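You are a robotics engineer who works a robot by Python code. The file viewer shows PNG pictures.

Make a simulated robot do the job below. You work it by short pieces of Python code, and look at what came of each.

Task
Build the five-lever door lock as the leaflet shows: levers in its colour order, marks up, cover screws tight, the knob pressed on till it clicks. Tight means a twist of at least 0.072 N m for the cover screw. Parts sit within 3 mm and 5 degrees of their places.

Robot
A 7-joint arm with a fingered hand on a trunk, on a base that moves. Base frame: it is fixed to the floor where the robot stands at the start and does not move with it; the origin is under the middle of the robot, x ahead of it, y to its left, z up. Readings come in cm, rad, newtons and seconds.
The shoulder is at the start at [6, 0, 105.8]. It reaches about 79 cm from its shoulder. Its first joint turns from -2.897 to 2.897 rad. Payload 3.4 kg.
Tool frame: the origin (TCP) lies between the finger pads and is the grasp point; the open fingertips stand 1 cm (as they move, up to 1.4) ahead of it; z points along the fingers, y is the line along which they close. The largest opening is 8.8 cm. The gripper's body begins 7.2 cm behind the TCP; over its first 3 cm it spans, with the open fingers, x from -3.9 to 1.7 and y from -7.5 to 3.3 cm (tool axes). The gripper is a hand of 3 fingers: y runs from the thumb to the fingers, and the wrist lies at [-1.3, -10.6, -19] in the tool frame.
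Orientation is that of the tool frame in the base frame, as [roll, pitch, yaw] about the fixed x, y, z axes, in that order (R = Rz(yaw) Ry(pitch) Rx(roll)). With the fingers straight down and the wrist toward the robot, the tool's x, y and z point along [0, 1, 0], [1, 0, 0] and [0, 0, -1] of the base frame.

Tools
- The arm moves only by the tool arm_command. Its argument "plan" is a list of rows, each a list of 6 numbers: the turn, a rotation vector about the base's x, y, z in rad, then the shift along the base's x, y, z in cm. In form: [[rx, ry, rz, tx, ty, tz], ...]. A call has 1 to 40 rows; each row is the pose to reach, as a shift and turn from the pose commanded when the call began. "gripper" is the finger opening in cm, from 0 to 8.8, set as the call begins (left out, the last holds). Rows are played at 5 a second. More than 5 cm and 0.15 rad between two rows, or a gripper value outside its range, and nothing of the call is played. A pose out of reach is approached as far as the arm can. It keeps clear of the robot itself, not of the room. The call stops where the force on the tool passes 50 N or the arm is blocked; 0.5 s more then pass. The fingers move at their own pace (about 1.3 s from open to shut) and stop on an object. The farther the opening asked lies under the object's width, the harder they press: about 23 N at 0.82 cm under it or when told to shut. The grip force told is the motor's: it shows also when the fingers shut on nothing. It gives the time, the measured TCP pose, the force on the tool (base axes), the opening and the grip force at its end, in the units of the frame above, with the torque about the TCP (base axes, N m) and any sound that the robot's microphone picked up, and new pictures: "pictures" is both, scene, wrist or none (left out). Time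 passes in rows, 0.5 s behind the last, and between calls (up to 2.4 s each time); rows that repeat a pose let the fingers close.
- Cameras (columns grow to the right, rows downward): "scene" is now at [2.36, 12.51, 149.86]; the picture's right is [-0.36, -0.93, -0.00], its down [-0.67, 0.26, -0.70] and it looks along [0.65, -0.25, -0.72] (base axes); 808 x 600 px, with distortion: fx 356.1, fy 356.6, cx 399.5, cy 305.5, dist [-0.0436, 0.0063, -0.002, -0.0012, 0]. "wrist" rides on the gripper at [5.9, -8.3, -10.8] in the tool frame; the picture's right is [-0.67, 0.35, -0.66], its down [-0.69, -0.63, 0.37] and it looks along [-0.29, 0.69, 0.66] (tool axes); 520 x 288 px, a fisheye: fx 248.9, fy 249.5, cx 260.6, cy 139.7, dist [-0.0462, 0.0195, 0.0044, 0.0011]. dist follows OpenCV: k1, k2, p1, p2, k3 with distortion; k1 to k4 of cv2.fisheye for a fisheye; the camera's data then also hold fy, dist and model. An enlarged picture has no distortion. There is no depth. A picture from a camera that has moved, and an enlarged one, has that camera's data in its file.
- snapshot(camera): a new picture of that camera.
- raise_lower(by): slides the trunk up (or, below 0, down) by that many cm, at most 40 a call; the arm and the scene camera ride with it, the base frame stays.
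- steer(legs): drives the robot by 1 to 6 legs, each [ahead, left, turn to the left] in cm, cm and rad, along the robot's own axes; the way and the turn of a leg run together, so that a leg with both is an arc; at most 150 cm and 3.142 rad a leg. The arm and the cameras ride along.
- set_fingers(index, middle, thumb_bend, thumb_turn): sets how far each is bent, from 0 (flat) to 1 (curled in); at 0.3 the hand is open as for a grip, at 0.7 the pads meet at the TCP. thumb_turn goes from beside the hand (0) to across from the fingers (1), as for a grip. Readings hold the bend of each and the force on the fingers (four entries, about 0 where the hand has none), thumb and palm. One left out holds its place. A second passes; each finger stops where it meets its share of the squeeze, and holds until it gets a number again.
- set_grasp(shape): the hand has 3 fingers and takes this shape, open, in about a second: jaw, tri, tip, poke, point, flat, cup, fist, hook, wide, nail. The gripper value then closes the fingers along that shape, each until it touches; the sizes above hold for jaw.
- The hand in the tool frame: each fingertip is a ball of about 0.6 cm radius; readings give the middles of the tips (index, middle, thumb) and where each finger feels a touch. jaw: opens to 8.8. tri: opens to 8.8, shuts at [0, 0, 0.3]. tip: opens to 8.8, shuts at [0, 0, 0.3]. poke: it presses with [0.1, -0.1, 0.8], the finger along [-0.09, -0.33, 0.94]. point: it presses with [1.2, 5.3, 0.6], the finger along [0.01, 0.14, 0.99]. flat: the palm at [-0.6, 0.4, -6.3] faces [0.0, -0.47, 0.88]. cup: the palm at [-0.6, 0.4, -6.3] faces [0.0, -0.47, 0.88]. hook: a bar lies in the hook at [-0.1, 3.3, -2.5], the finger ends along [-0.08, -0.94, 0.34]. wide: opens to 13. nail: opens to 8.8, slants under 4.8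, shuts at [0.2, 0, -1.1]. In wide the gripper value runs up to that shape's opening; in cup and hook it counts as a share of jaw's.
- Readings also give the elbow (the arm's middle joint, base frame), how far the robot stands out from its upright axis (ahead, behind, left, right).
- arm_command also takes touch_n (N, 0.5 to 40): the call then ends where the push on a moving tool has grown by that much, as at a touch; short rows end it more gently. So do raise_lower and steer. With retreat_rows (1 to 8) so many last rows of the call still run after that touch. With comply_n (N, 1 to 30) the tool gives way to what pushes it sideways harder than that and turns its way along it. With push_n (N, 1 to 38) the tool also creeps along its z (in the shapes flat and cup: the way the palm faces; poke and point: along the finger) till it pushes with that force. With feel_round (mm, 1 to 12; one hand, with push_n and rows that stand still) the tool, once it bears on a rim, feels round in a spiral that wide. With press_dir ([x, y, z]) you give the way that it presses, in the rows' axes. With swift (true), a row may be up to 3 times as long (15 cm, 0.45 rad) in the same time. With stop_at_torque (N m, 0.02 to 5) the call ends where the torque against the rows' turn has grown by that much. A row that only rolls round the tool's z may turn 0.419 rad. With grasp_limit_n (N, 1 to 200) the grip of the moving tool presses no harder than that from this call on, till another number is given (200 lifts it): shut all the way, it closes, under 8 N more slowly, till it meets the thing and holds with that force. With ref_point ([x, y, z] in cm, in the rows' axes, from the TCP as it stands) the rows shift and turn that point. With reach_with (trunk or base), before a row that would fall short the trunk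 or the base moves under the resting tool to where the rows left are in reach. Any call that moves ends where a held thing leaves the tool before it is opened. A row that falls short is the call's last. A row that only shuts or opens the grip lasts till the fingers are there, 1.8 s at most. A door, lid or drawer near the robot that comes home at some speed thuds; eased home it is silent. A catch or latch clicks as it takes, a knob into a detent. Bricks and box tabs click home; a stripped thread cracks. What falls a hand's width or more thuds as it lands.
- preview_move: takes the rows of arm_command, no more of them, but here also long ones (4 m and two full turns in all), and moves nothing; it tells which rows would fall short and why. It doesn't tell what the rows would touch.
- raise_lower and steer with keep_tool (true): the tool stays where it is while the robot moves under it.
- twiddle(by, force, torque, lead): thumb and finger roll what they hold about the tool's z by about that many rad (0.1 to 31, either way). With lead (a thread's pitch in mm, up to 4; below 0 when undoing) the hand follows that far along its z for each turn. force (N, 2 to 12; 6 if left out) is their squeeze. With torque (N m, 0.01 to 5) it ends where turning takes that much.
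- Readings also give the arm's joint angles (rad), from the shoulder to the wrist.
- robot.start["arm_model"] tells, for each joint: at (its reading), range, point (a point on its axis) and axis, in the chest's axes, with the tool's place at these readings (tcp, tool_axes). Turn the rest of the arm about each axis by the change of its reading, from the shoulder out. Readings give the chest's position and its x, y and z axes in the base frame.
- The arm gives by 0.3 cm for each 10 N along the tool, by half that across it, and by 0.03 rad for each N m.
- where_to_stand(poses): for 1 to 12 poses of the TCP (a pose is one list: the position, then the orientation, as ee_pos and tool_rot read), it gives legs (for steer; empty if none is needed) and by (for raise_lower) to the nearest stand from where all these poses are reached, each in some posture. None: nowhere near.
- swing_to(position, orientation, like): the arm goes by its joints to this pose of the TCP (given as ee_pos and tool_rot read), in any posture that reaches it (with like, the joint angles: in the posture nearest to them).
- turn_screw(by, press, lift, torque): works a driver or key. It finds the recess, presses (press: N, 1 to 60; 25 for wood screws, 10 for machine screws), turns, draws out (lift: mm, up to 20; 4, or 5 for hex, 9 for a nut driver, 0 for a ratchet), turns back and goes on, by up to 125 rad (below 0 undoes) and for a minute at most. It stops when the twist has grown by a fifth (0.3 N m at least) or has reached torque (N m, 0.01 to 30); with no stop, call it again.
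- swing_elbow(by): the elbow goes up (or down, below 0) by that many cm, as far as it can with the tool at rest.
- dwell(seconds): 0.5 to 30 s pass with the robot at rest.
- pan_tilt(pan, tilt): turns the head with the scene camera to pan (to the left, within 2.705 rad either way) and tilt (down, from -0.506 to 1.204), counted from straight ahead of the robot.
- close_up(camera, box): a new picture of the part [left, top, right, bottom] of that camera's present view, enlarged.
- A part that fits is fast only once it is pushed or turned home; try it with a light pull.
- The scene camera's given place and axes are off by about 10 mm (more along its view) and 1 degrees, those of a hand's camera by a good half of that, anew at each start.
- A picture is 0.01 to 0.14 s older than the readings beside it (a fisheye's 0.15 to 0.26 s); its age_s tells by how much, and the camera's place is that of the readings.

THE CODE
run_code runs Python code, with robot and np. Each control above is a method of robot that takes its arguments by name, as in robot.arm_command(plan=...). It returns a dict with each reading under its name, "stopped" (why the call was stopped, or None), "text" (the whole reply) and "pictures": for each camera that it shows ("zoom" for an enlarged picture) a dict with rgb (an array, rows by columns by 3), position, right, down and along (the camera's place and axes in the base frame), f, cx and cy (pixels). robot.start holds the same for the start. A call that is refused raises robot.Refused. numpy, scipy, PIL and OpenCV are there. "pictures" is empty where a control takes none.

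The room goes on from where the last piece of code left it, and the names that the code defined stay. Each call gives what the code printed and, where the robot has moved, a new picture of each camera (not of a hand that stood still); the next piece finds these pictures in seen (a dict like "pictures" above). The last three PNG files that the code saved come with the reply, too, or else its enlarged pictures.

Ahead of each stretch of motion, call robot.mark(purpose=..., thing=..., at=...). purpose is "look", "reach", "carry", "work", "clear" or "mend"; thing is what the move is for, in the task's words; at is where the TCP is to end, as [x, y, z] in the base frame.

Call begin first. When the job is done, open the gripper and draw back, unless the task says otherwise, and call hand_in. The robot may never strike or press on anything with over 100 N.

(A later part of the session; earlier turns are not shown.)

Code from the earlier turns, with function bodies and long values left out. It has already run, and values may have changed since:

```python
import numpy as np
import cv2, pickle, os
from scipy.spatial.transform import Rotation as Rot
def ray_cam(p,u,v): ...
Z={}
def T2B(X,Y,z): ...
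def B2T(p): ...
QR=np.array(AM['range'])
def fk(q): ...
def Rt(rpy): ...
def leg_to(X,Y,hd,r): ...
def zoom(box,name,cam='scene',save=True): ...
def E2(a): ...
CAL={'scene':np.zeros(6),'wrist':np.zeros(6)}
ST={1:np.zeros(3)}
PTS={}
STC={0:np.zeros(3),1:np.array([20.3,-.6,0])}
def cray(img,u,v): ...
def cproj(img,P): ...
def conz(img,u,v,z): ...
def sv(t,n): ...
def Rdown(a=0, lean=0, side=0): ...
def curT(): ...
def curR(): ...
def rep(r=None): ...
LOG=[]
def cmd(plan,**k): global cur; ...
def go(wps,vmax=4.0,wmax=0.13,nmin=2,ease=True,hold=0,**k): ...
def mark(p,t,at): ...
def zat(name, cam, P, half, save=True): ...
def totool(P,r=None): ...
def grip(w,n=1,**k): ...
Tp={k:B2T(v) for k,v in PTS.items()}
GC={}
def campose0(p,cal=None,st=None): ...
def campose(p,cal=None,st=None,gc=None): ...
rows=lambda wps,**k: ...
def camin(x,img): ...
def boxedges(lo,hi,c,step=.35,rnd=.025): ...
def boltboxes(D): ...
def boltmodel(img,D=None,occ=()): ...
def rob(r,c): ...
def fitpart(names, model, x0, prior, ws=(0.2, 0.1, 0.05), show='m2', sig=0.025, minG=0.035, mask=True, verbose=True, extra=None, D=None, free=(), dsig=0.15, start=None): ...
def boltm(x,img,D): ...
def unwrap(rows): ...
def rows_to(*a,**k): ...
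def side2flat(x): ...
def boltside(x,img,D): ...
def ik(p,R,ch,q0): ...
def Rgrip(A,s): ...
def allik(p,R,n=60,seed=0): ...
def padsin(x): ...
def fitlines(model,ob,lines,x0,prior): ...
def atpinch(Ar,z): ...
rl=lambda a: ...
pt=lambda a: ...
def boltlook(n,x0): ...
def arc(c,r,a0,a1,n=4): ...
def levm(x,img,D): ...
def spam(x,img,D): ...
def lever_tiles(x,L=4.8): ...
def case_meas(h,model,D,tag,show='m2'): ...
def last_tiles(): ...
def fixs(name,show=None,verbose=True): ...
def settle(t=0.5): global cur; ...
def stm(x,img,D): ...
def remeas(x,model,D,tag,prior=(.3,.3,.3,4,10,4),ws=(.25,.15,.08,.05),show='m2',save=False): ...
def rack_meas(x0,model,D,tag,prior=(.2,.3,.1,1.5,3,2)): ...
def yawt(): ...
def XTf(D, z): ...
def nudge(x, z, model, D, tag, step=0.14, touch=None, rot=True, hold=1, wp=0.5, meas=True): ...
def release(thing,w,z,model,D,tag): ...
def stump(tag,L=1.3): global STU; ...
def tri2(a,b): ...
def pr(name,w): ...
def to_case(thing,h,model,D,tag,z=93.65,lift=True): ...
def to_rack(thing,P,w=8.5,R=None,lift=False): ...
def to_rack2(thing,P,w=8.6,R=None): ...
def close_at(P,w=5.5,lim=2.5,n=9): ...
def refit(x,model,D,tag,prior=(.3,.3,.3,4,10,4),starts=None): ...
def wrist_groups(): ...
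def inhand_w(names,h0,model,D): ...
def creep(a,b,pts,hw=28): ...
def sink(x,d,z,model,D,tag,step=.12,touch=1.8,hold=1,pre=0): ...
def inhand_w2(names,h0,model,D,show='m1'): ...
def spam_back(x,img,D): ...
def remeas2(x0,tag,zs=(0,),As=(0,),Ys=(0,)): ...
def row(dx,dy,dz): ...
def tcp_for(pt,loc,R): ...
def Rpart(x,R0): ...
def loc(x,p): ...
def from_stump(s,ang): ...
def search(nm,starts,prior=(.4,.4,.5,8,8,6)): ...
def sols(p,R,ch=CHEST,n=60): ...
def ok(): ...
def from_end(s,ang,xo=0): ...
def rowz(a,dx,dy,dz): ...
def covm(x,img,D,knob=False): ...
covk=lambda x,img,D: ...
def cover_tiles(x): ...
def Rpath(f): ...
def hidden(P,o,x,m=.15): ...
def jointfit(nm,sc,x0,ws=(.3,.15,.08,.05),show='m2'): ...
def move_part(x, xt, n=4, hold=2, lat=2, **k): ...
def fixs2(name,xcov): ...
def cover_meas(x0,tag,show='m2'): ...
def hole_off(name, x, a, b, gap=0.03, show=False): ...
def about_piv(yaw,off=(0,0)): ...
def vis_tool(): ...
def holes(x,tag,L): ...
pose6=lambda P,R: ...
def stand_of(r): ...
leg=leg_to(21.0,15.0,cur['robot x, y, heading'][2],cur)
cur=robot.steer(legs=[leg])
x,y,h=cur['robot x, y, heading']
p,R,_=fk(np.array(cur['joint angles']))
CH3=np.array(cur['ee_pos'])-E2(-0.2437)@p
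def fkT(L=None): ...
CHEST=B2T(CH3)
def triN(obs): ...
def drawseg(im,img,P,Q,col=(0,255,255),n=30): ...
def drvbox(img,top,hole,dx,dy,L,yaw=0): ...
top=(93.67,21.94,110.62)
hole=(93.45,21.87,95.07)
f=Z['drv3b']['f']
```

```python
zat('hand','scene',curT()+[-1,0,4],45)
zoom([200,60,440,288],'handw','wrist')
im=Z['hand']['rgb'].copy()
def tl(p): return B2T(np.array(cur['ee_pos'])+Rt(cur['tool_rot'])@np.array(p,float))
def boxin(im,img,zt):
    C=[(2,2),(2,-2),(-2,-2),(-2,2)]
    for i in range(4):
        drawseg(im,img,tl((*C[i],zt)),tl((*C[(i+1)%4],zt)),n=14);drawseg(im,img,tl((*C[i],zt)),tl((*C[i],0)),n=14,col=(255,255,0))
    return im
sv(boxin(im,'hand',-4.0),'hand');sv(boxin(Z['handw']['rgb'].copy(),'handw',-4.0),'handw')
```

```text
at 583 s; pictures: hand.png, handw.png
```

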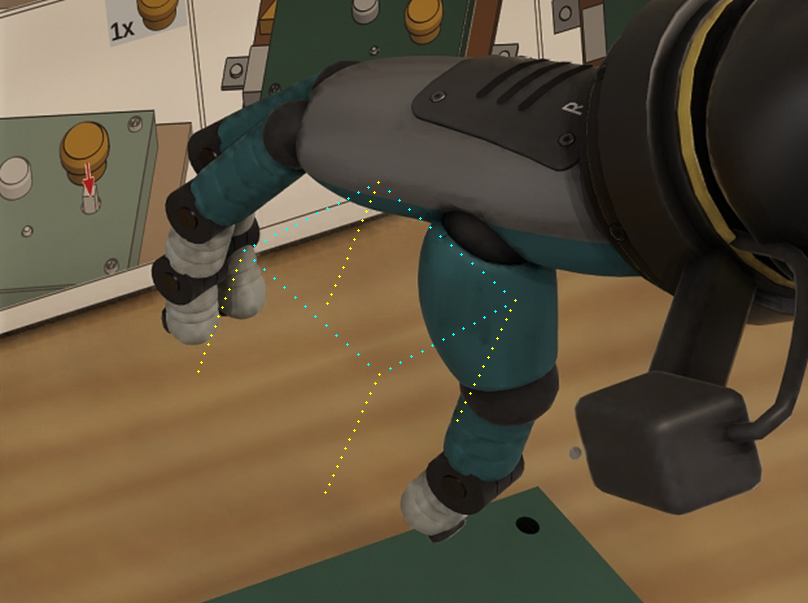

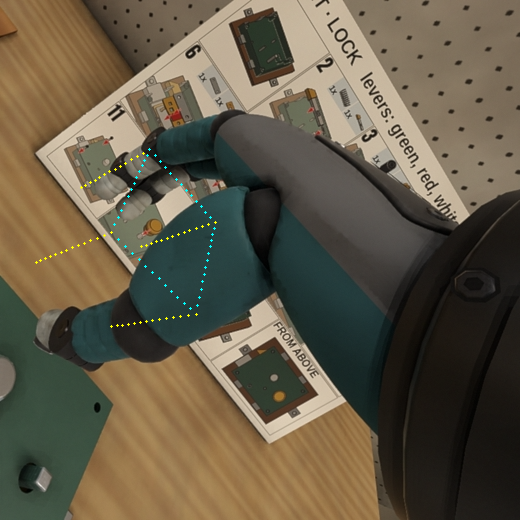

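```python
for n,a,b in (('CMC',(485,238),(262,222)),('tMCP',(508,392),(143,325)),('tIP',(475,482),(66,338)),('ttip',(428,505),(52,330)),('iMCP',(295,135),(228,129)),('iPIP',(195,210),(153,142)),('iDIP',(183,277),(120,165)),('itip',(193,318),(108,181))):
    P,e=tri2(('hand',*a),('handw',*b));print(n,totool(T2B(*P)).round(2),round(e,2))
def onplane(img,u,v,x):
    o,d=cray(img,u,v);o=totool(o);d=d@Rt(cur['tool_rot']);return (o+d*(x-o[0])/d[0]).round(2)
print('thenar inner',[onplane('hand',u,v,0.3) for u,v in ((430,232),(419,280),(430,340),(460,385),(447,420),(443,455))])
print('thenar outer',[onplane('hand',u,v,0.3) for u,v in ((556,290),(556,350))])
print('scale px/cm',Z['hand']['f']/np.linalg.norm(campose(Z['hand'])[0]-np.array(cur['ee_pos'])))
```

```text
CMC [ 1.2  -2.45 -8.17] 0.05
tMCP [ 0.32 -3.86 -4.42] 0.14
tIP [ 0.86 -4.36 -2.21] 0.02
ttip [-0.01 -3.29  0.42] 0.11
iMCP [ 1.06  2.46 -6.61] 0.08
iPIP [ 1.38  3.91 -3.07] 0.16
iDIP [ 1.33  3.62 -1.11] 0.12
itip [ 1.19  3.11 -0.29] 0.08
thenar inner [array([ 0.3 , -0.83, -6.31]), array([ 0.3 , -1.05, -5.03]), array([ 0.3 , -1.83, -3.89]), array([ 0.3 , -2.85, -3.48]), array([ 0.3 , -2.93, -2.41]), array([ 0.3 , -3.19, -1.5 ])]
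thenar outer [array([ 0.3 , -3.79, -7.38]), array([ 0.3 , -4.34, -6.12])]
scale px/cm 42.408767326614566
at 583 s; pictures: none, as the robot has not moved
```

```python
HOLE=np.array([93.45,21.87,95.07])
def drvpose(lean,s,yaw=0):
    R=Rdown(yaw,lean);a=B2T(R[:,2]);return HOLE-a*s,R
G=drvpose(2,11.35);print(G[0])
w=[((68,4,106),Rdown(5,3)),((85,13.5,106.5),Rdown(1,3)),((G[0][0],15.5,G[0][2]),G[1]),G,drvpose(3,13.35),drvpose(4.5,15.35),drvpose(6.5,17.35),drvpose(8,19.35)]
pr('drv',w)
q=np.array(cur['joint angles'])
for p,R in w:
    q,e=ik(p,R,CHEST,q);W=np.array(p)+B2T(R@np.array([-1.3,-10.6,-19]));print(np.round(p,2),q.round(2),round(e,3),np.linalg.norm(W-CHEST-[6.08,0,0]).round(2))
print(QR)
```

```text
[ 93.054  21.87  106.413]
drv would fall short: row 4, 5, 6 (row 4: joint 1 at its end (1 is at the shoulder); short by 3.2 cm and 0.0 rad; another posture of the arm reaches the last pose; with reach_with the robot looks for a place from which the rows are in reach)
[ 68   4 106] [-1.35 -0.11 -1.71  2.08  0.46  0.46 -0.84] 0.0 35.09
[ 85.   13.5 106.5] [-0.58  0.75 -1.    1.37  1.04  0.75 -0.65] 0.0 48.71
[ 93.05  15.5  106.41] [-0.26  1.14 -0.99  0.58  1.02  0.99 -0.26] 0.0 56.73
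[ 93.05  21.87 106.41] [-0.35  1.17 -1.03  0.51  0.98  1.   -0.1 ] 0.0 57.03
[ 92.75  21.87 108.4 ] [-0.37  1.13 -1.04  0.54  0.98  1.01 -0.11] 0.0 56.89
[ 92.25  21.87 110.37] [-0.42  1.07 -1.05  0.63  0.97  0.98 -0.14] 0.0 56.44
[ 91.49  21.87 112.31] [-0.5   0.99 -1.07  0.76  0.97  0.94 -0.19] 0.0 55.63
[ 90.76  21.87 114.23] [-0.55  0.94 -1.09  0.83  0.96  0.92 -0.22] 0.0 55.09
[[-2.862  2.862]
 [-1.466  2.059]
 [-2.566  2.566]
 [ 0.035  2.566]
 [-2.862  2.862]
 [-2.007  2.007]
 [-3.002  3.002]]
at 583 s; pictures: scene, wrist
```

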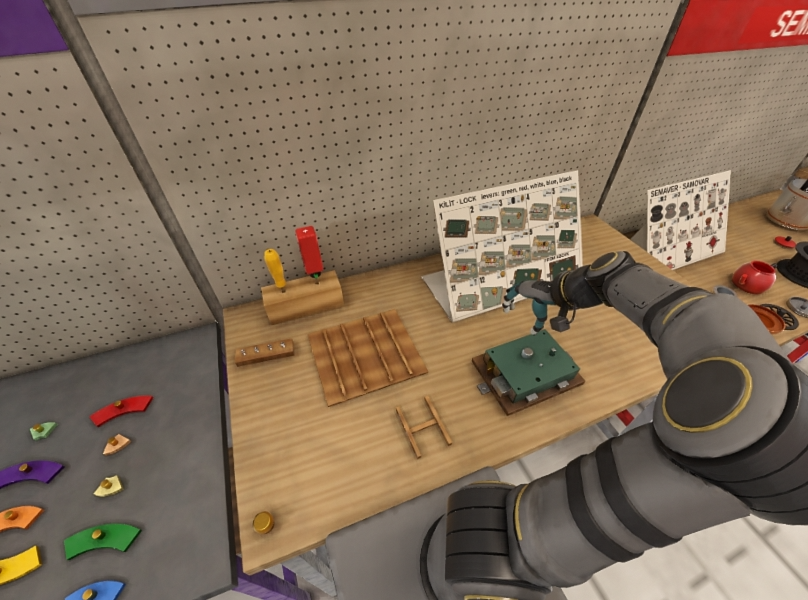

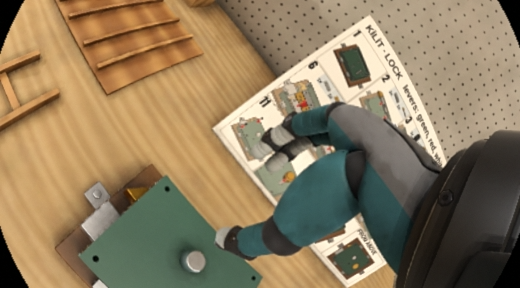

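```python
def fkB(q):
    p,R,pts=fk(np.array(q));E=E2(-0.2437);return B2T(CH3+E@p),E@R,np.array([B2T(CH3+E@x) for x in pts])
q0=np.array(cur['joint angles'])
for tgt_ in [(88,13,107),(82,11,107)]:
  for seed in ([-0.6,0.8,-1.0,1.3,1.0,0.75,-0.65],[-0.3,0.6,-0.5,1.3,0.6,0.7,-0.3],[0,0.6,0,1.3,0,0.7,0]):
    q1,e=ik(tgt_,Rdown(0,3),CHEST,np.array(seed));print(tgt_,q1.round(2),round(e,3),'elbow',fkB(q1)[2][3].round(1))
    for t in np.linspace(0,1,7)[1:-1]:
        p,R,pts=fkB(q0+(q1-q0)*t);print('    ',p.round(1),'z',B2T(R[:,2]).round(2),'y',B2T(R[:,1]).round(2),'elb',pts[3].round(0))
```

```text
(88, 13, 107) [-0.48  0.86 -0.98  1.15  1.04  0.82 -0.55] 0.0 elbow [ 46.9  21.7 126.6]
     [ 61.7 -13.6 113.2] z [ 0.12 -0.12 -0.99] y [0.99 0.05 0.11] elb [ 26.   7. 136.]
     [ 66.6 -11.1 120.3] z [ 0.17 -0.21 -0.96] y [ 0.98 -0.    0.18] elb [ 29.  12. 137.]
     [ 72.6  -5.9 123.5] z [ 0.2  -0.25 -0.95] y [ 0.98 -0.01  0.21] elb [ 33.  16. 137.]
     [ 78.9   0.5 122.1] z [ 0.2  -0.23 -0.95] y [0.98 0.   0.2 ] elb [ 38.  19. 135.]
     [ 84.4   7.  116.2] z [ 0.15 -0.14 -0.98] y [0.99 0.01 0.15] elb [ 43.  21. 131.]
(88, 13, 107) [-0.25  0.71 -0.51  1.15  0.57  0.68 -0.36] 0.0 elbow [ 46.   17.6 128.9]
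     [ 62.1 -13.4 113.7] z [ 0.12 -0.16 -0.98] y [0.99 0.08 0.11] elb [ 25.   7. 136.]
     [ 67.2 -10.5 120.6] z [ 0.17 -0.27 -0.95] y [0.99 0.04 0.16] elb [ 28.  11. 137.]
     [ 73.3  -5.2 123.2] z [ 0.19 -0.32 -0.93] y [0.98 0.04 0.18] elb [ 32.  15. 137.]
     [ 79.4   1.1 121. ] z [ 0.18 -0.29 -0.94] y [0.98 0.05 0.17] elb [ 37.  17. 135.]
     [ 84.6   7.3 115. ] z [ 0.13 -0.18 -0.97] y [0.99 0.04 0.12] elb [ 42.  18. 133.]
(88, 13, 107) [ 0.08  0.66  0.03  1.15  0.03  0.63 -0.08] 0.0 elbow [ 45.5  13.2 129.6]
     [ 62.2 -13.2 114.3] z [ 0.11 -0.21 -0.97] y [0.99 0.1  0.09] elb [ 25.   7. 136.]
     [ 67.5  -9.8 121. ] z [ 0.13 -0.35 -0.93] y [0.99 0.08 0.11] elb [ 28.  11. 137.]
     [ 73.8  -4.1 122.5] z [ 0.14 -0.41 -0.9 ] y [0.99 0.08 0.11] elb [ 32.  14. 137.]
     [ 79.9   2.1 119.1] z [ 0.12 -0.38 -0.92] y [0.99 0.09 0.1 ] elb [ 37.  16. 135.]
     [ 84.7   7.8 113. ] z [ 0.09 -0.24 -0.97] y [0.99 0.07 0.08] elb [ 42.  15. 133.]
(82, 11, 107) [-0.62  0.64 -1.03  1.53  1.03  0.71 -0.74] 0.0 elbow [ 42.3  22.  131. ]
     [ 61.5 -12.  110.7] z [ 0.11 -0.08 -0.99] y [0.99 0.09 0.1 ] elb [ 25.   6. 136.]
     [ 65.6  -9.3 115.6] z [ 0.15 -0.13 -0.98] y [0.99 0.05 0.14] elb [ 28.  11. 137.]
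     [ 70.2  -5.  117.9] z [ 0.17 -0.16 -0.97] y [0.99 0.03 0.16] elb [ 31.  14. 137.]
     [ 74.8   0.2 117.1] z [ 0.16 -0.14 -0.98] y [0.99 0.03 0.16] elb [ 35.  18. 136.]
     [ 79.    5.6 113.4] z [ 0.12 -0.09 -0.99] y [0.99 0.02 0.12] elb [ 39.  20. 134.]
(82, 11, 107) [-0.28  0.46 -0.51  1.53  0.56  0.56 -0.49] 0.0 elbow [ 41.   16.9 133.1]
     [ 61.7 -12.1 111.4] z [ 0.12 -0.11 -0.99] y [0.99 0.1  0.1 ] elb [ 25.   6. 136.]
     [ 65.9  -9.5 116.5] z [ 0.16 -0.19 -0.97] y [0.99 0.07 0.14] elb [ 27.  10. 137.]
     [ 70.5  -5.1 118.5] z [ 0.17 -0.23 -0.96] y [0.99 0.06 0.16] elb [ 30.  13. 137.]
     [ 75.1   0.1 117.2] z [ 0.16 -0.21 -0.97] y [0.99 0.05 0.15] elb [ 33.  15. 137.]
     [ 79.1   5.4 113. ] z [ 0.12 -0.13 -0.98] y [0.99 0.03 0.11] elb [ 37.  17. 135.]
(82, 11, 107) [ 0.16  0.42  0.06  1.53  0.1   0.5  -0.18] 0.0 elbow [ 40.4  12.6 133.6]
     [ 61.5 -12.3 112.2] z [ 0.11 -0.15 -0.98] y [0.99 0.1  0.09] elb [ 24.   6. 136.]
     [ 65.7  -9.5 117.5] z [ 0.13 -0.27 -0.95] y [0.99 0.07 0.12] elb [ 26.  10. 137.]
     [ 70.4  -5.1 118.8] z [ 0.13 -0.32 -0.94] y [0.99 0.06 0.12] elb [ 29.  13. 137.]
     [ 75.2   0.  116.4] z [ 0.11 -0.29 -0.95] y [0.99 0.05 0.1 ] elb [ 33.  14. 137.]
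     [ 79.1   5.3 111.7] z [ 0.08 -0.19 -0.98] y [1.   0.04 0.08] elb [ 37.  14. 135.]
at 583 s; pictures: none, as the robot has not moved
```

```python
def log_(): LOG.append({a:b for a,b in cur.items() if a!='pictures'});rep()
tg=(82,11.5,107);Rs_=Rdown(0,3)
q1,e=ik(tg,Rs_,CHEST,np.array([-0.45,0.55,-0.8,1.5,0.8,0.65,-0.6]));print(q1.round(2))
mark('reach','electric screwdriver',G[0])
ps=pose6(tg,Rs_)
cur=robot.swing_to(position=ps[:3],orientation=ps[3:],like=[float(v) for v in q1]);log_();ok()
w=[((G[0][0],15.8,G[0][2]),G[1]),G,drvpose(3,13.35),drvpose(4.5,15.35),drvpose(6.5,17.35),drvpose(8,19.35)]
pr('drv',w)
```

```text
[-0.49  0.53 -0.79  1.53  0.79  0.62 -0.61]
t 586.0 T [ 81.901  11.566 107.   ] yaw -0.04 tilt [2.95 0.11] F [-0.3  0.7 -0.1] w 5.3 g 0.1 stop None
   q [-0.459, 0.515, -0.745, 1.529, 0.754, 0.607, -0.593] elbow [ 41.4  19.4 132.5] chest z 111.01 tips [[0.71, 3.27, 0.29], [-0.71, 3.31, 0.29], [0.05, -3.42, 0.21]] ff [0.1, 0.1, 0.1, 0.0, 0.0, 0.1]
drv every row is in reach
at 586 s; pictures: scene, wrist
```

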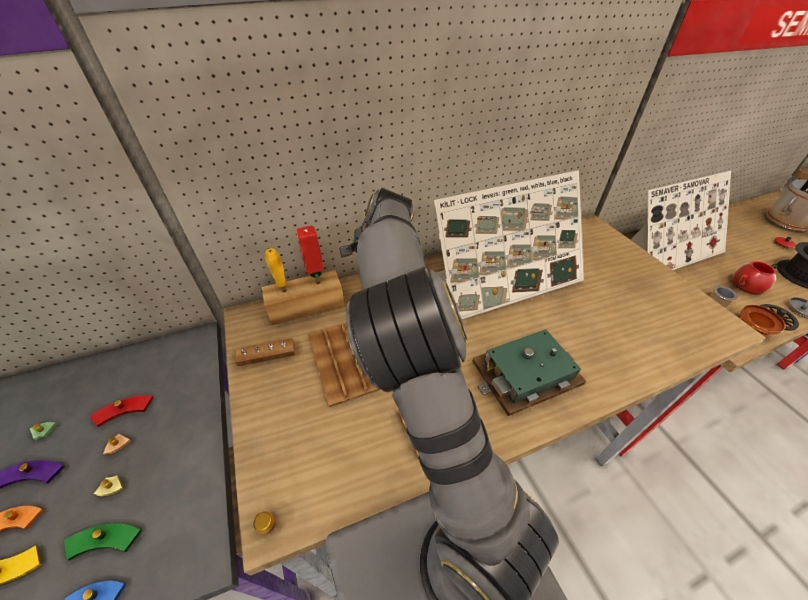

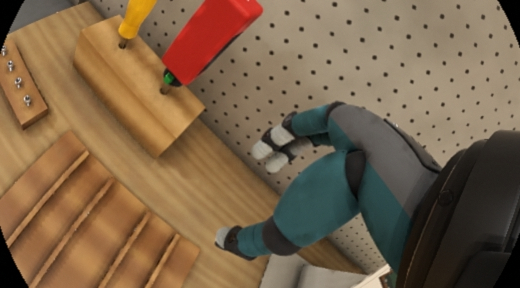

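```python
print(list(GC.items())[-3:]); print(CAL)
zoom([140,0,270,130],'w_drv','wrist');zoom([0,40,72,112],'w_scr','wrist');zat('s3_scr','scene',(81.6,38,90.5),45)
zat('s3_case','scene',(54.4,-15.8,93),67,save=False);zat('s3_knob','scene',(45,43,89),30,save=False)
```

```text
[(('wrist', (np.float64(35.29), np.float64(-29.16), np.float64(102.54)), (np.float64(0.816), np.float64(-0.267), np.float64(-0.512))), array([ 0.001, -0.001, -0.   , -0.084,  0.042,  0.028])), (('scene', (np.float64(27.1), np.float64(16.69), np.float64(155.23)), (np.float64(0.57), np.float64(-0.401), np.float64(-0.717))), array([ 0.   ,  0.001, -0.   ,  0.039, -0.019, -0.011])), (('wrist', (np.float64(42.98), np.float64(-23.34), np.float64(114.33)), (np.float64(0.706), np.float64(-0.336), np.float64(-0.623))), array([ 0.001, -0.001,  0.001, -0.151, -0.148, -0.037]))]
{'scene': array([ 0.004, -0.002,  0.005,  0.296, -0.226, -0.318]), 'wrist': array([ 0.006,  0.002, -0.001,  0.277, -0.43 , -0.731])}
at 586 s; pictures: w_drv.png, w_scr.png, s3_scr.png
```

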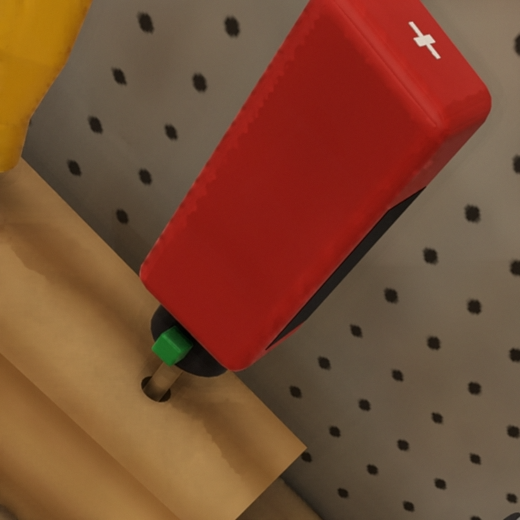

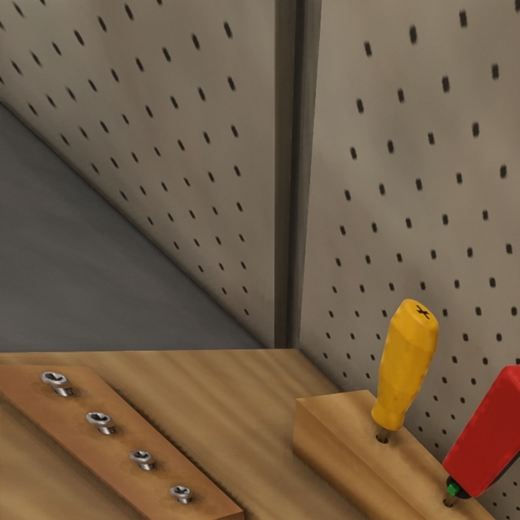

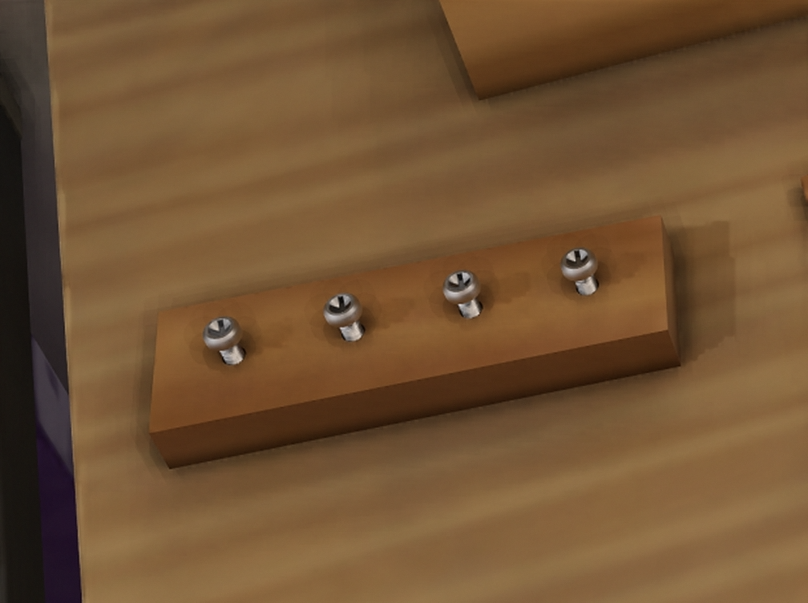

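```python
print('top',triN([('s_drv',368,57.5),('s1_drv',440.5,48),('sc2',398.5,44.5),('drv3',413.5,110.5),('w_drv',424,40.5)]), tri2(('drv3',413.5,110.5),('w_drv',424,40.5)))
print('hole',triN([('s_drv',410,293),('s1_drv',515,256),('sc2',499,393),('drv3',487.5,423),('w_drv',156,389)]), B2T(conz('w_drv',156,389,95.07)))
S3=[(220,326),(341.5,302),(460.5,279),(578,257)];SW=[(54.5,376.5),(97,416),(140,454),(180,490)]
for a,b in zip(S3,SW): print(tri2(('s3_scr',*a),('w_scr',*b)),B2T(conz('s3_scr',*a,90.7)))
print({k:PTS[k] for k in PTS if k.startswith('scr')} if isinstance(PTS,dict) else type(PTS)); print({k:v for k,v in Tp.items() if k.startswith('scr') or k.startswith('hole') or k.startswith('b')})
sv(Z['s3_knob']['rgb'],'k');sv(Z['s3_case']['rgb'],'c')
```

```text
top (array([ 93.77,  21.93, 110.57]), [0.02, 0.01, 0.03, 0.01, 0.03]) (array([ 93.84 ,  21.932, 110.536]), np.float64(0.03687701577711183))
hole (array([93.64, 21.86, 94.93]), [0.05, 0.01, 0.04, 0.03, 0.05]) [93.53  21.788 95.07 ]
(array([82.169, 42.559, 90.77 ]), np.float64(0.010866052038539204)) [82.239 42.58  90.7  ]
(array([81.707, 39.543, 90.893]), np.float64(0.015033624317288696)) [81.873 39.575 90.7  ]
(array([81.37 , 36.582, 90.852]), np.float64(0.025182440741391476)) [81.493 36.596 90.7  ]
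(array([81.018, 33.616, 90.786]), np.float64(0.010041236684663902)) [81.089 33.621 90.7  ]
{'scr1': array([89.91 , 21.92 , 90.583]), 'scr4': array([86.702, 13.521, 90.585])}
{'bBL': array([59.402, -8.836, 92.814]), 'bBR': array([ 59.391, -22.627,  92.82 ]), 'bFL': array([49.408, -8.826, 92.818]), 'bFR': array([ 49.398, -22.621,  92.819]), 'bush': array([53.413, 39.38 , 89.989]), 'hole_r': array([93.69 , 21.862, 94.978]), 'hole_y': array([93.827, 30.341, 94.979]), 'scr1': array([82.161, 42.59 , 90.583]), 'scr4': array([81.033, 33.671, 90.585])}
at 586 s; pictures: k.png, c.png
```

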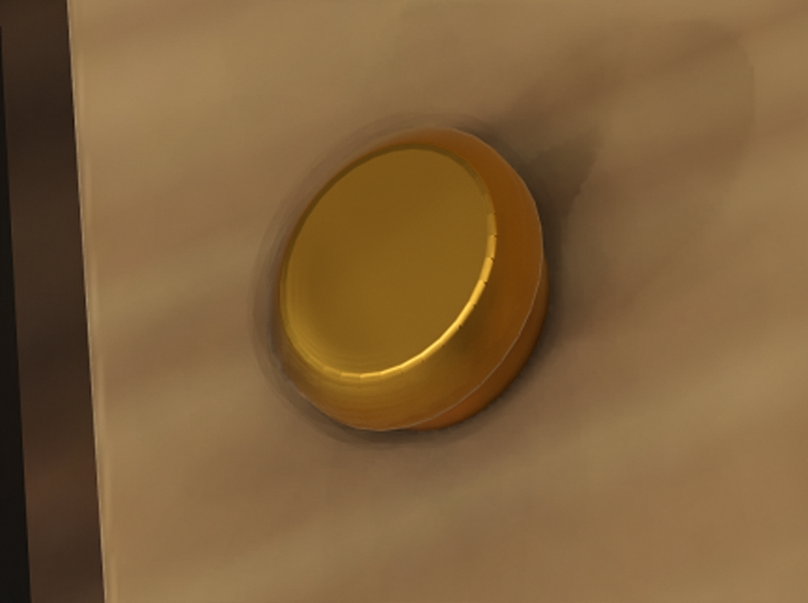

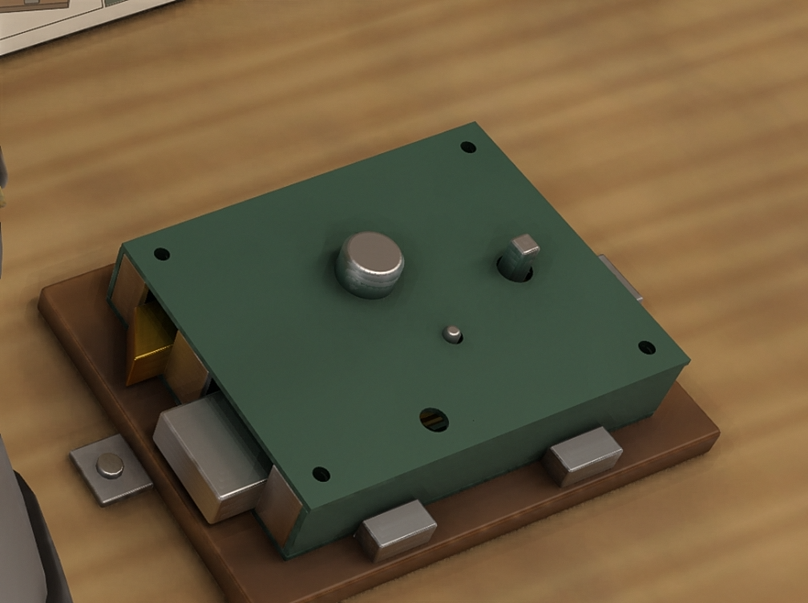

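```python
HOLE=np.array([93.62,21.89,94.98]);G=drvpose(2,11.4);print(G[0])
SCR={1:np.array([82.12,42.55,90.82]),2:np.array([81.76,39.56,90.82]),3:np.array([81.39,36.58,90.82]),4:np.array([81.02,33.62,90.82])}
w=[((G[0][0],16.6,G[0][2]),G[1]),G,drvpose(3,13.4),drvpose(4.5,15.4),drvpose(6.5,17.4),drvpose(8,19.4)]
pr('drv',w)
mark('reach','electric screwdriver',G[0])
go([((89.5,13.5,106.6),Rdown(0,2.3)),((G[0][0],16.8,G[0][2]),G[1])],vmax=2.5,gripper=7.6,hold=1);ok()
```

```text
[ 93.222  21.89  106.373]
drv every row is in reach
t 588.1 T [ 93.188  16.778 106.35 ] yaw 0.02 tilt [ 1.75 -0.06] F [ 0.1  0.  -0.4] w 7.39 g 0.1 stop None
   q [-0.211, 1.1, -0.726, 0.532, 0.737, 0.953, -0.166] elbow [ 51.4  17.5 120.8] chest z 111.01 tips [[0.89, 4.43, 0.37], [-0.75, 4.4, 0.26], [-0.04, -4.52, 0.23]] ff [0.0, 0.0, 0.0, 0.1, 0.1, 0.0]
    joints allow a turn about the tool's z of: [0.349, -0.175]
at 588 s; pictures: scene, wrist
```

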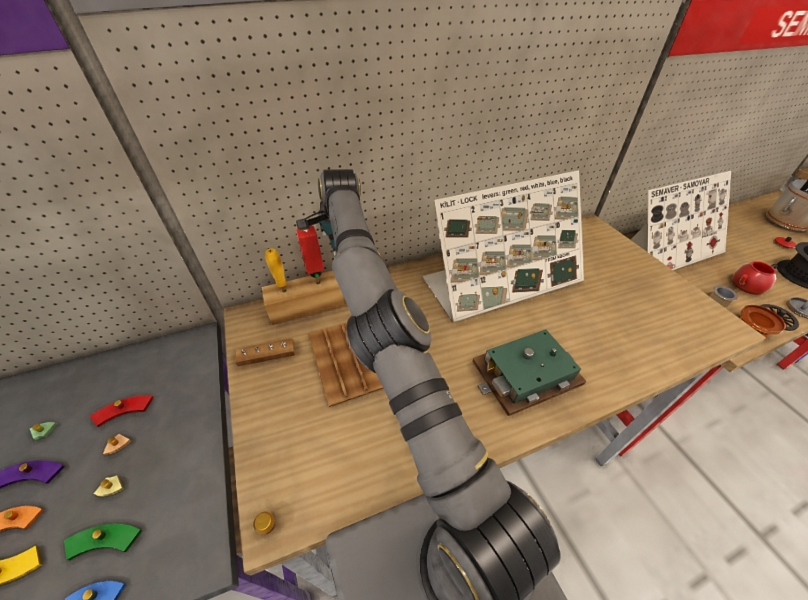

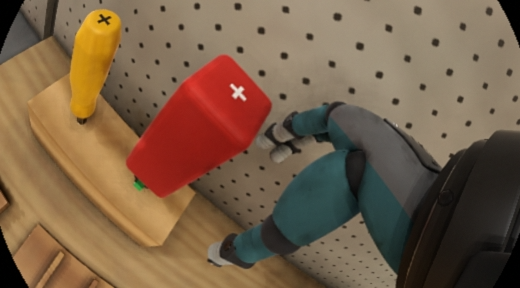

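```python
zoom([110,40,290,220],'w_drv2','wrist')
im=Z['w_drv2']['rgb'];g=im.astype(int);m=(g[...,1]>150)&(g[...,2]>140)&(g[...,0]>170)
from scipy import ndimage as ndi
lab,n=ndi.label(m);c=[(np.array(ndi.center_of_mass(lab==i+1))[::-1],(lab==i+1).sum()) for i in range(n) if (lab==i+1).sum()>200];print(c)
sv(drvbox('w_drv2',(93.8,21.93,110.55),(93.62,21.86,94.98),4.0,4.0,11),'b')
for cc,_ in c: print(tri2(('drv3',413.5,110.5),('w_drv2',*cc)),tri2(('w_drv',424,40.5),('w_drv2',*cc)),B2T(conz('w_drv2',*cc,110.55)))
```

```text
[(array([390.363, 178.88 ]), np.int64(592))]
(array([ 94.572,  21.893, 110.052]), np.float64(0.0006804571118841357)) (array([ 94.007,  21.954, 110.487]), np.float64(0.005031078394212498)) [ 93.923  21.966 110.55 ]
at 588 s; pictures: w_drv2.png, b.png
```

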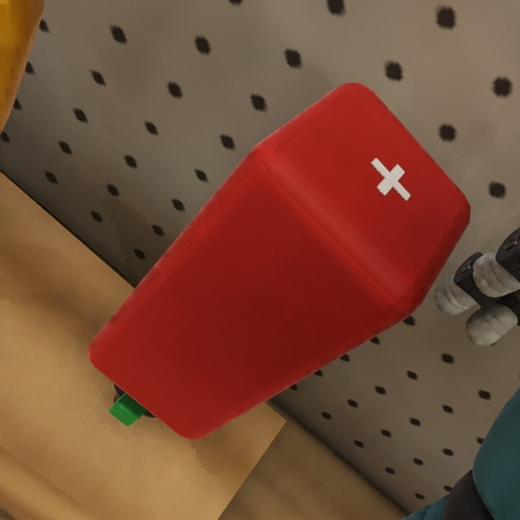

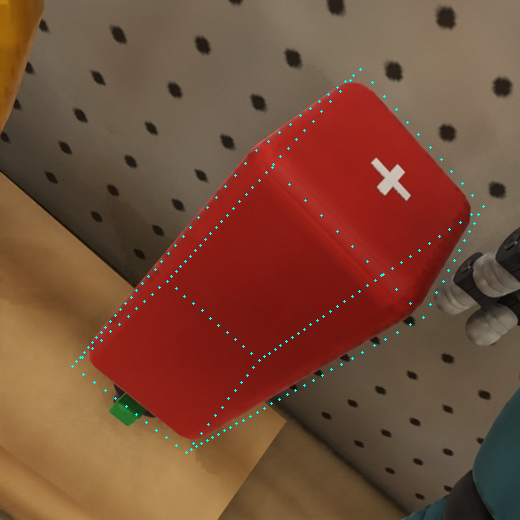

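```python
Gp=np.array([93.32,21.93,106.4])
pr('in',[(Gp,Rdown(0,2.2))])
go([(Gp,Rdown(0,2.2))],vmax=1.0,touch_n=2.0,hold=1);ok()
zoom([140,40,380,288],'w_drv3','wrist')
```

```text
in every row is in reach
t 591.0 T [ 93.448  21.792 106.38 ] yaw 0.02 tilt [ 2.38 -0.29] F [0.2 1.  0.2] w 7.39 g 0.0 stop None
   q [-0.286, 1.136, -0.752, 0.464, 0.689, 0.963, -0.035] elbow [ 51.2  19.3 119.7] chest z 111.01 tips [[0.89, 4.43, 0.37], [-0.75, 4.4, 0.26], [-0.04, -4.52, 0.23]] ff [0.0, 0.0, 0.0, 0.1, 0.1, 0.1]
    joints allow a turn about the tool's z of: [0.175, -0.175]
at 591 s; pictures: scene, wrist, w_drv3.png
```

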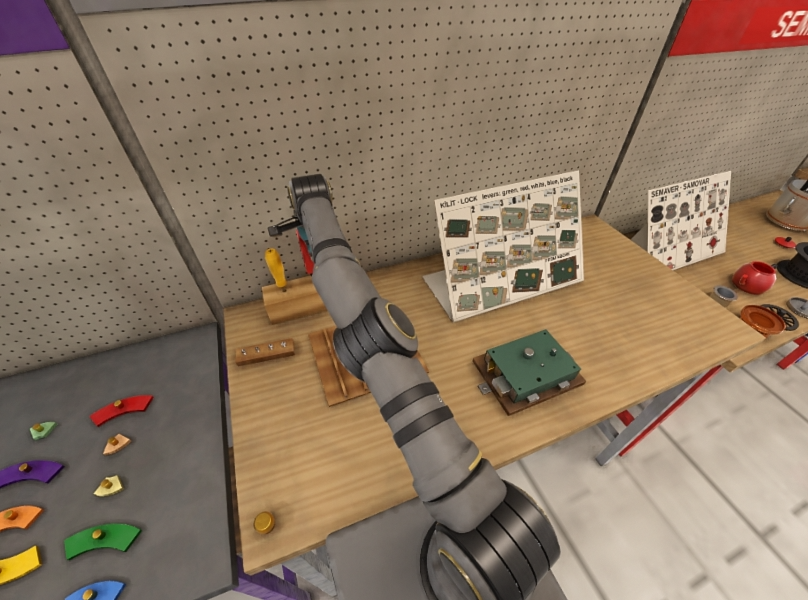

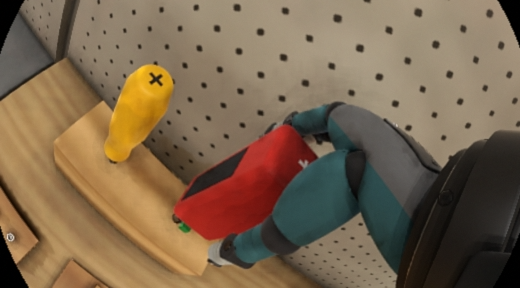

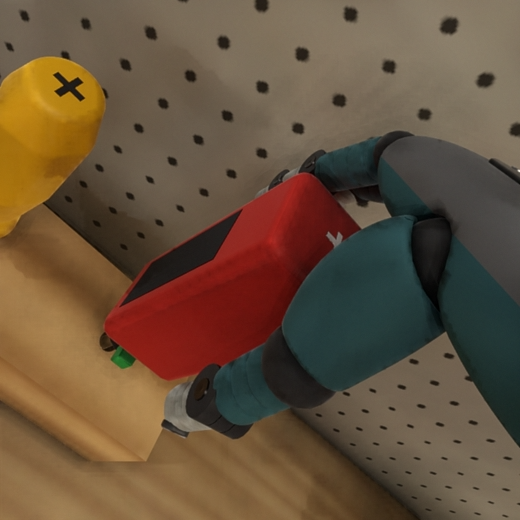

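```python
grip(0,n=1,grasp_limit_n=200)
zoom([140,40,380,288],'w_drv4','wrist');print(cur['text'])
```

```text
t 593.1 T [ 93.438  21.79  106.39 ] yaw 0.02 tilt [ 2.38 -0.29] F [-0.8 -0.3 -0.2] w 3.43 g 23.0 stop None
   q [-0.286, 1.136, -0.752, 0.464, 0.689, 0.963, -0.037] elbow [ 51.2  19.3 119.7] chest z 111.01 tips [[0.69, 2.53, 0.33], [-0.82, 2.43, 0.26], [-0.05, -2.36, 0.28]] ff [10.8, 10.6, 0.1, 0.0, 21.6, 0.0]
    mean force: [0.07, -0.02, 0.14] | touch: [[0.76, 2.3, 0.35], [-0.74, 2.11, 0.3], [0.03, -2.05, 0.29]] | joints allow a turn about the tool's z of: [0.175, -0.175]
time_s: 593.1
ee_pos: [95.94, -0.96, 106.39]
tool_rot: [3.1, 0.005, 1.332]
ft_force: [-0.8, -0.1, -0.2]
mean force: [0.07, -0.02, 0.14]
wrist_torque: [0.06, 0.07, 0.05]
width: 3.43
grip_force: 23.0
shape: tri
bend: [0.53, 0.53, 0.56, 1.0]
finger forces: [10.8, 10.6, 0.1, 0.0, 21.6, 0.0]
fingertips: [[0.69, 2.53, 0.33], [-0.82, 2.43, 0.26], [-0.05, -2.36, 0.28]]
touch: [[0.76, 2.3, 0.35], [-0.74, 2.11, 0.3], [0.03, -2.05, 0.29]]
joint angles: [-0.286, 1.136, -0.752, 0.464, 0.689, 0.963, -0.037]
elbow: [54.34, 6.61, 119.73]
joints allow a turn about the tool's z of: [0.175, -0.175]
trunk travel left (down, up): [-58.4, 0.6]
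robot x, y, heading: [23.62, 9.53, -0.24]
stands out: [77.8, 27.4, 26.6, 26.0]
chest position: [23.88, 9.55, 111.01]
chest axes: [[0.9705, -0.2412, -0.0002], [0.2412, 0.9705, -0.0007], [0.0004, 0.0006, 1.0]]
head pan, tilt: [-0.37, 0.801]
at 593 s; pictures: scene, wrist, w_drv4.png
```

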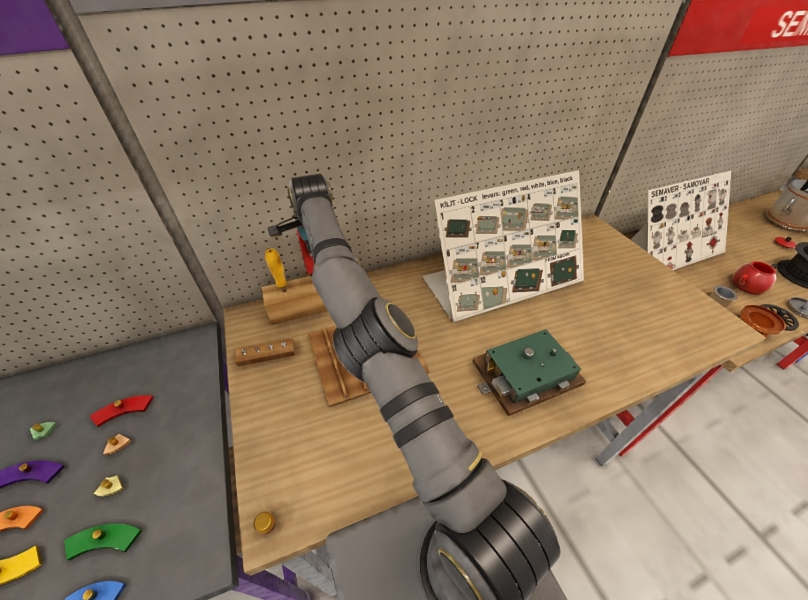

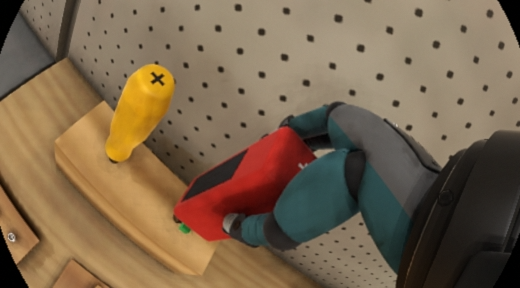

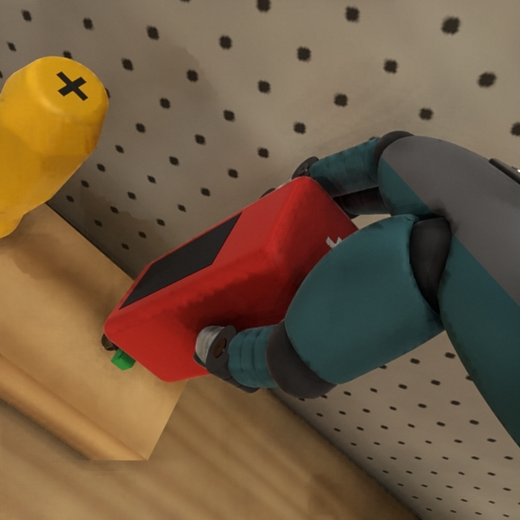

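```python
DRV_HOME=(curT().copy(),curR().copy(),dict(LOG[-1]))
a0=B2T(curR()[:,2]);PH=curT()+a0*11.4;R0=curR().copy()
def outpose(s,dl):
    R=R0@Rot.from_euler('x',-dl,degrees=True).as_matrix();return PH-B2T(R[:,2])*(11.4+s),R
w=[outpose(s,0.6*s+0.015*s*s) for s in (0.6,1.5,2.5,3.5,4.5,5.5,6.5,7.5,8.5)]
for p,R in w: print(p.round(2),np.linalg.norm(p+B2T(R@np.array([-1.3,-10.6,-19]))-CHEST-[6.08,0,0]).round(2))
pr('out',w)
mark('carry','electric screwdriver',w[-1][0])
cmd(rows(w)+rows(w[-1:]),touch_n=10);ok()
zoom([140,40,380,288],'w_drv5','wrist');zoom([130,170,230,270],'w_tip5','wrist')
```

```text
[ 93.34  21.79 106.99] 57.18
[ 93.17  21.8  107.88] 57.04
[ 92.95  21.8  108.87] 56.86
[ 92.7   21.81 109.85] 56.66
[ 92.42  21.81 110.83] 56.43
[ 92.11  21.82 111.8 ] 56.18
[ 91.76  21.82 112.77] 55.89
[ 91.37  21.83 113.73] 55.58
[ 90.95  21.83 114.68] 55.23
out every row is in reach
t 597.4 T [ 91.013  21.857 114.61 ] yaw 0.08 tilt [ 8.65 -0.16] F [ 0.9  0.  -2.9] w 3.3 g 23.6 stop None
   q [-0.45, 0.838, -0.778, 0.817, 0.635, 0.85, -0.122] elbow [ 46.9  21.7 126.7] chest z 111.13 tips [[0.69, 2.53, 0.33], [-0.82, 2.43, 0.26], [-0.04, -2.37, 0.38]] ff [10.6, 10.7, 0.1, 0.0, 21.6, 0.1]
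    touch: [[0.74, 2.08, 0.3], [-0.79, 2.09, 0.29], [0.01, -2.15, 0.34]] | joints allow a turn about the tool's z of: [0.524, -0.524]
at 597 s; pictures: scene, wrist, w_drv5.png, w_tip5.png
```

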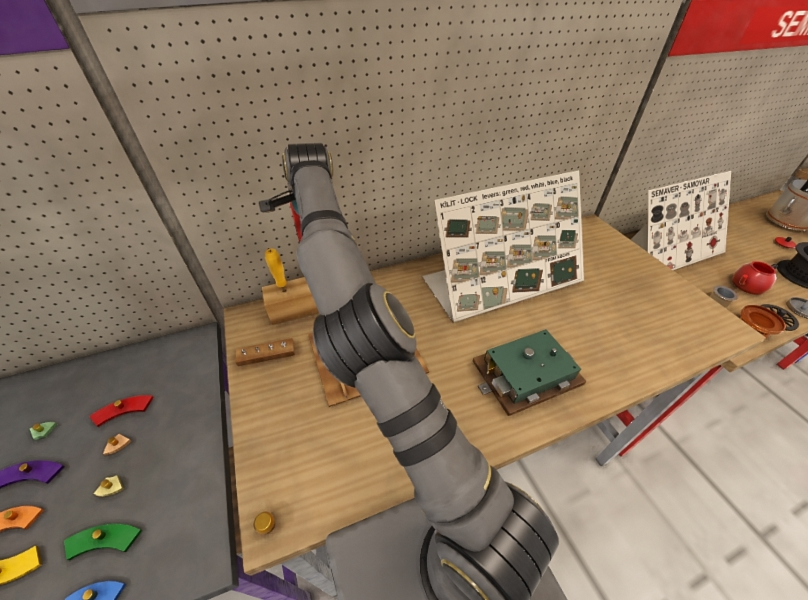

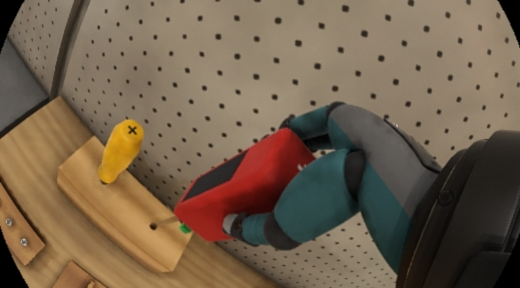

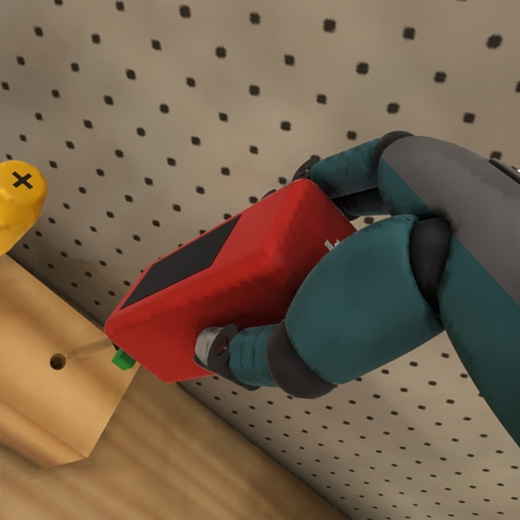

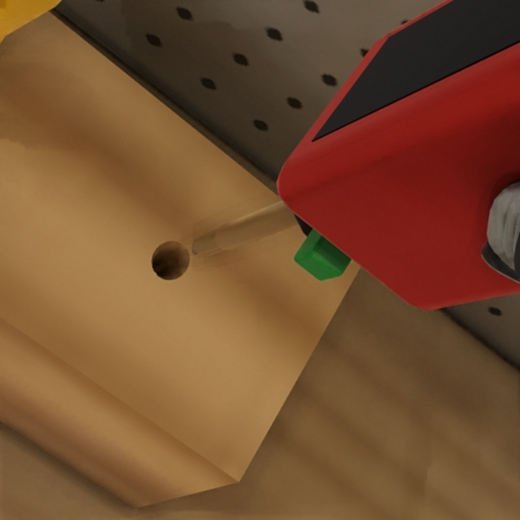

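```python
zoom([146,202,190,246],'w_tip5z','wrist');zoom([280,140,328,188],'w_top5z','wrist')
def enh(n,lo=1,hi=99.5):
    a=Z[n]['rgb'].astype(float);l,h=np.percentile(a,lo,axis=(0,1)),np.percentile(a,hi,axis=(0,1));return (np.clip((a-l)/(h-l),0,1)*255).astype(np.uint8)
sv(enh('w_tip5z'),'w_tip5z')
def toolray(img,u,v):
    p=Z[img];o,R=campose0(p);d=R@ray_cam(p,u,v);return (o-p['ee'])@p['Rt'],d@p['Rt']
def attz(img,u,v,z):
    o,d=toolray(img,u,v);return o+d*(z-o[2])/d[2]
print('cam in tool',toolray('w_tip5',194,249)[0])
for z in (17,17.5,18,18.5): print(attz('w_tip5',194,249,z))
print('hole now',B2T(conz('w_tip5',170.5,260.5,94.98)),totool(conz('w_tip5',170.5,260.5,94.98)))
print('top3',attz('w_drv3',337,239,-4.13),'top4',attz('w_drv4',335,242,-4.13),'top5',attz('w_drv5',332,244,-4.13))
```

```text
cam in tool [  6.348  -8.404 -11.703]
[ 0.229 -0.679 17.   ]
[ 0.122 -0.544 17.5  ]
[ 0.016 -0.41  18.   ]
[-0.091 -0.275 18.5  ]
hole now [93.47  21.789 94.98 ] [-0.012 -0.536 19.776]
top3 [ 0.1    0.705 -4.13 ] top4 [ 0.13   0.538 -4.13 ] top5 [ 0.247  0.445 -4.13 ]
at 597 s; pictures: w_top5z.png, w_tip5z.png
```

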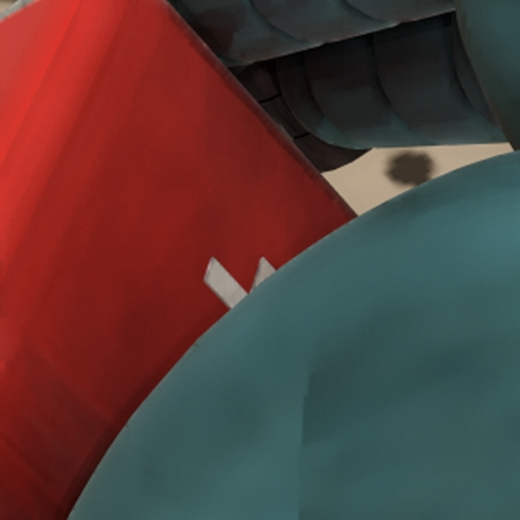

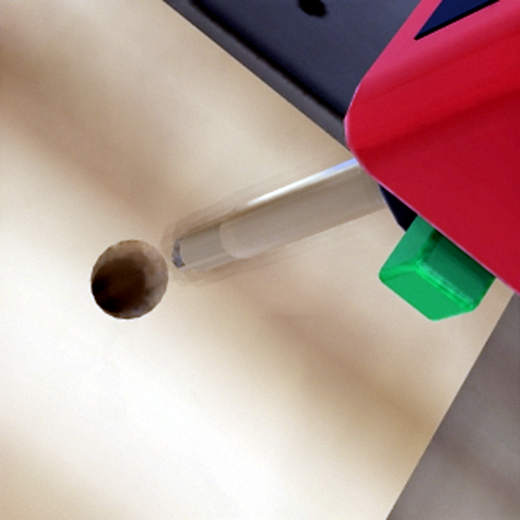

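```python
TIP=np.array([0.03,-0.42,18.0]);TOPD=np.array([0.3,0.28,-4.2])
def Rdrv(yaw,tip=None,top=None):
    # hand orientation that holds the driver's axis straight down
    a=(TIP if tip is None else tip)-(TOPD if top is None else top);a=a/np.linalg.norm(a)
    ax_=np.cross(a,[0,0,1.]);return Rdown(yaw)@Rot.from_rotvec(ax_/np.linalg.norm(ax_)*np.arccos(a[2])).as_matrix()
def attip(P,yaw,tip=None):
    R=Rdrv(yaw);return np.array(P,float)-B2T(R@(TIP if tip is None else tip)),R
CAMS=B2T(campose(Z['drv3'])[0])
def segdist(a,b,c,d):
    t=np.linspace(0,1,60)[:,None];P=a+(b-a)*t;Q=c+(d-c)*t;return np.linalg.norm(P[:,None]-Q[None],axis=2).min()
def vis(q,P):
    p,R,pts=fkB(q);S,E,W=pts[1],pts[3],pts[5];P=np.array(P,float)
    return round(min(segdist(CAMS,P,S,E)-6,segdist(CAMS,P,E,E)-8,segdist(CAMS,P,E,W)-5,segdist(CAMS,P,W,p+B2T(R@np.array([0,-1,-8.])))-4.5,segdist(CAMS,P,*[p+B2T(R@np.array([6.3,-8.4,-12.]))]*2)-2.5),1)
qn=np.array(cur['joint angles'])
for yaw in (0,25,45):
  for s3 in (-0.7,0,0.5,1.0):
    out=[]
    for k in (4,1):
        P=SCR[k]+[0,0,0.7];p,R=attip(P,yaw);q,e=ik(p,R,CHEST,np.array([-0.4+0.55*s3,0.75,s3,1.0,-0.7*s3,0.9,0.3*s3]));out.append((q.round(2),round(e,2),vis(q,P),fkB(q)[2][3].round(0)))
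    print(yaw,s3,*out[0],'|',*out[1][1:3])
```

```text
0 -0.7 [-0.98  0.65 -0.92  1.33  0.45  0.72  0.12] 0.0 -3.9 [ 39.  28. 131.] | 0.0 -4.3
0 0 [-0.56  0.5  -0.25  1.33 -0.17  0.69  0.48] 0.0 -0.3 [ 40.  22. 132.] | 0.0 -1.0
0 0.5 [-0.2   0.5   0.26  1.33 -0.54  0.74  0.69] 0.0 2.9 [ 42.  18. 132.] | 0.0 1.3
0 1.0 [ 0.12  0.59  0.75  1.33 -0.9   0.85  0.86] 0.0 5.2 [ 44.  15. 131.] | 0.0 3.1
25 -0.7 [-0.68  0.56 -0.59  1.32  0.64  0.74 -0.52] 0.0 -1.4 [ 41.  23. 132.] | 0.0 -0.8
25 0 [-0.22  0.5   0.07  1.32  0.12  0.66 -0.23] 0.0 3.1 [ 42.  18. 132.] | 0.0 2.5
25 0.5 [ 0.1   0.55  0.55  1.32 -0.28  0.67  0.01] 0.0 6.7 [ 43.  15. 132.] | 0.0 5.3
25 1.0 [ 0.35  0.69  0.99  1.32 -0.71  0.75  0.24] 0.0 8.9 [ 45.  11. 130.] | 0.0 6.8
45 -0.7 [-0.48  0.62 -0.45  1.18  0.82  0.93 -0.95] 0.0 0.2 [ 43.  21. 130.] | 0.0 1.2
45 0 [-0.02  0.6   0.28  1.18  0.27  0.82 -0.7 ] 0.0 5.5 [ 44.  16. 131.] | 0.0 4.9
45 0.5 [ 0.27  0.71  0.8   1.18 -0.2   0.81 -0.45] 0.0 9.8 [ 46.  12. 129.] | 0.0 7.7
45 1.0 [ 0.43  0.89  1.2   1.18 -0.65  0.88 -0.24] 0.0 9.8 [ 47.   9. 127.] | 0.0 9.1
at 597 s; pictures: none, as the robot has not moved
```

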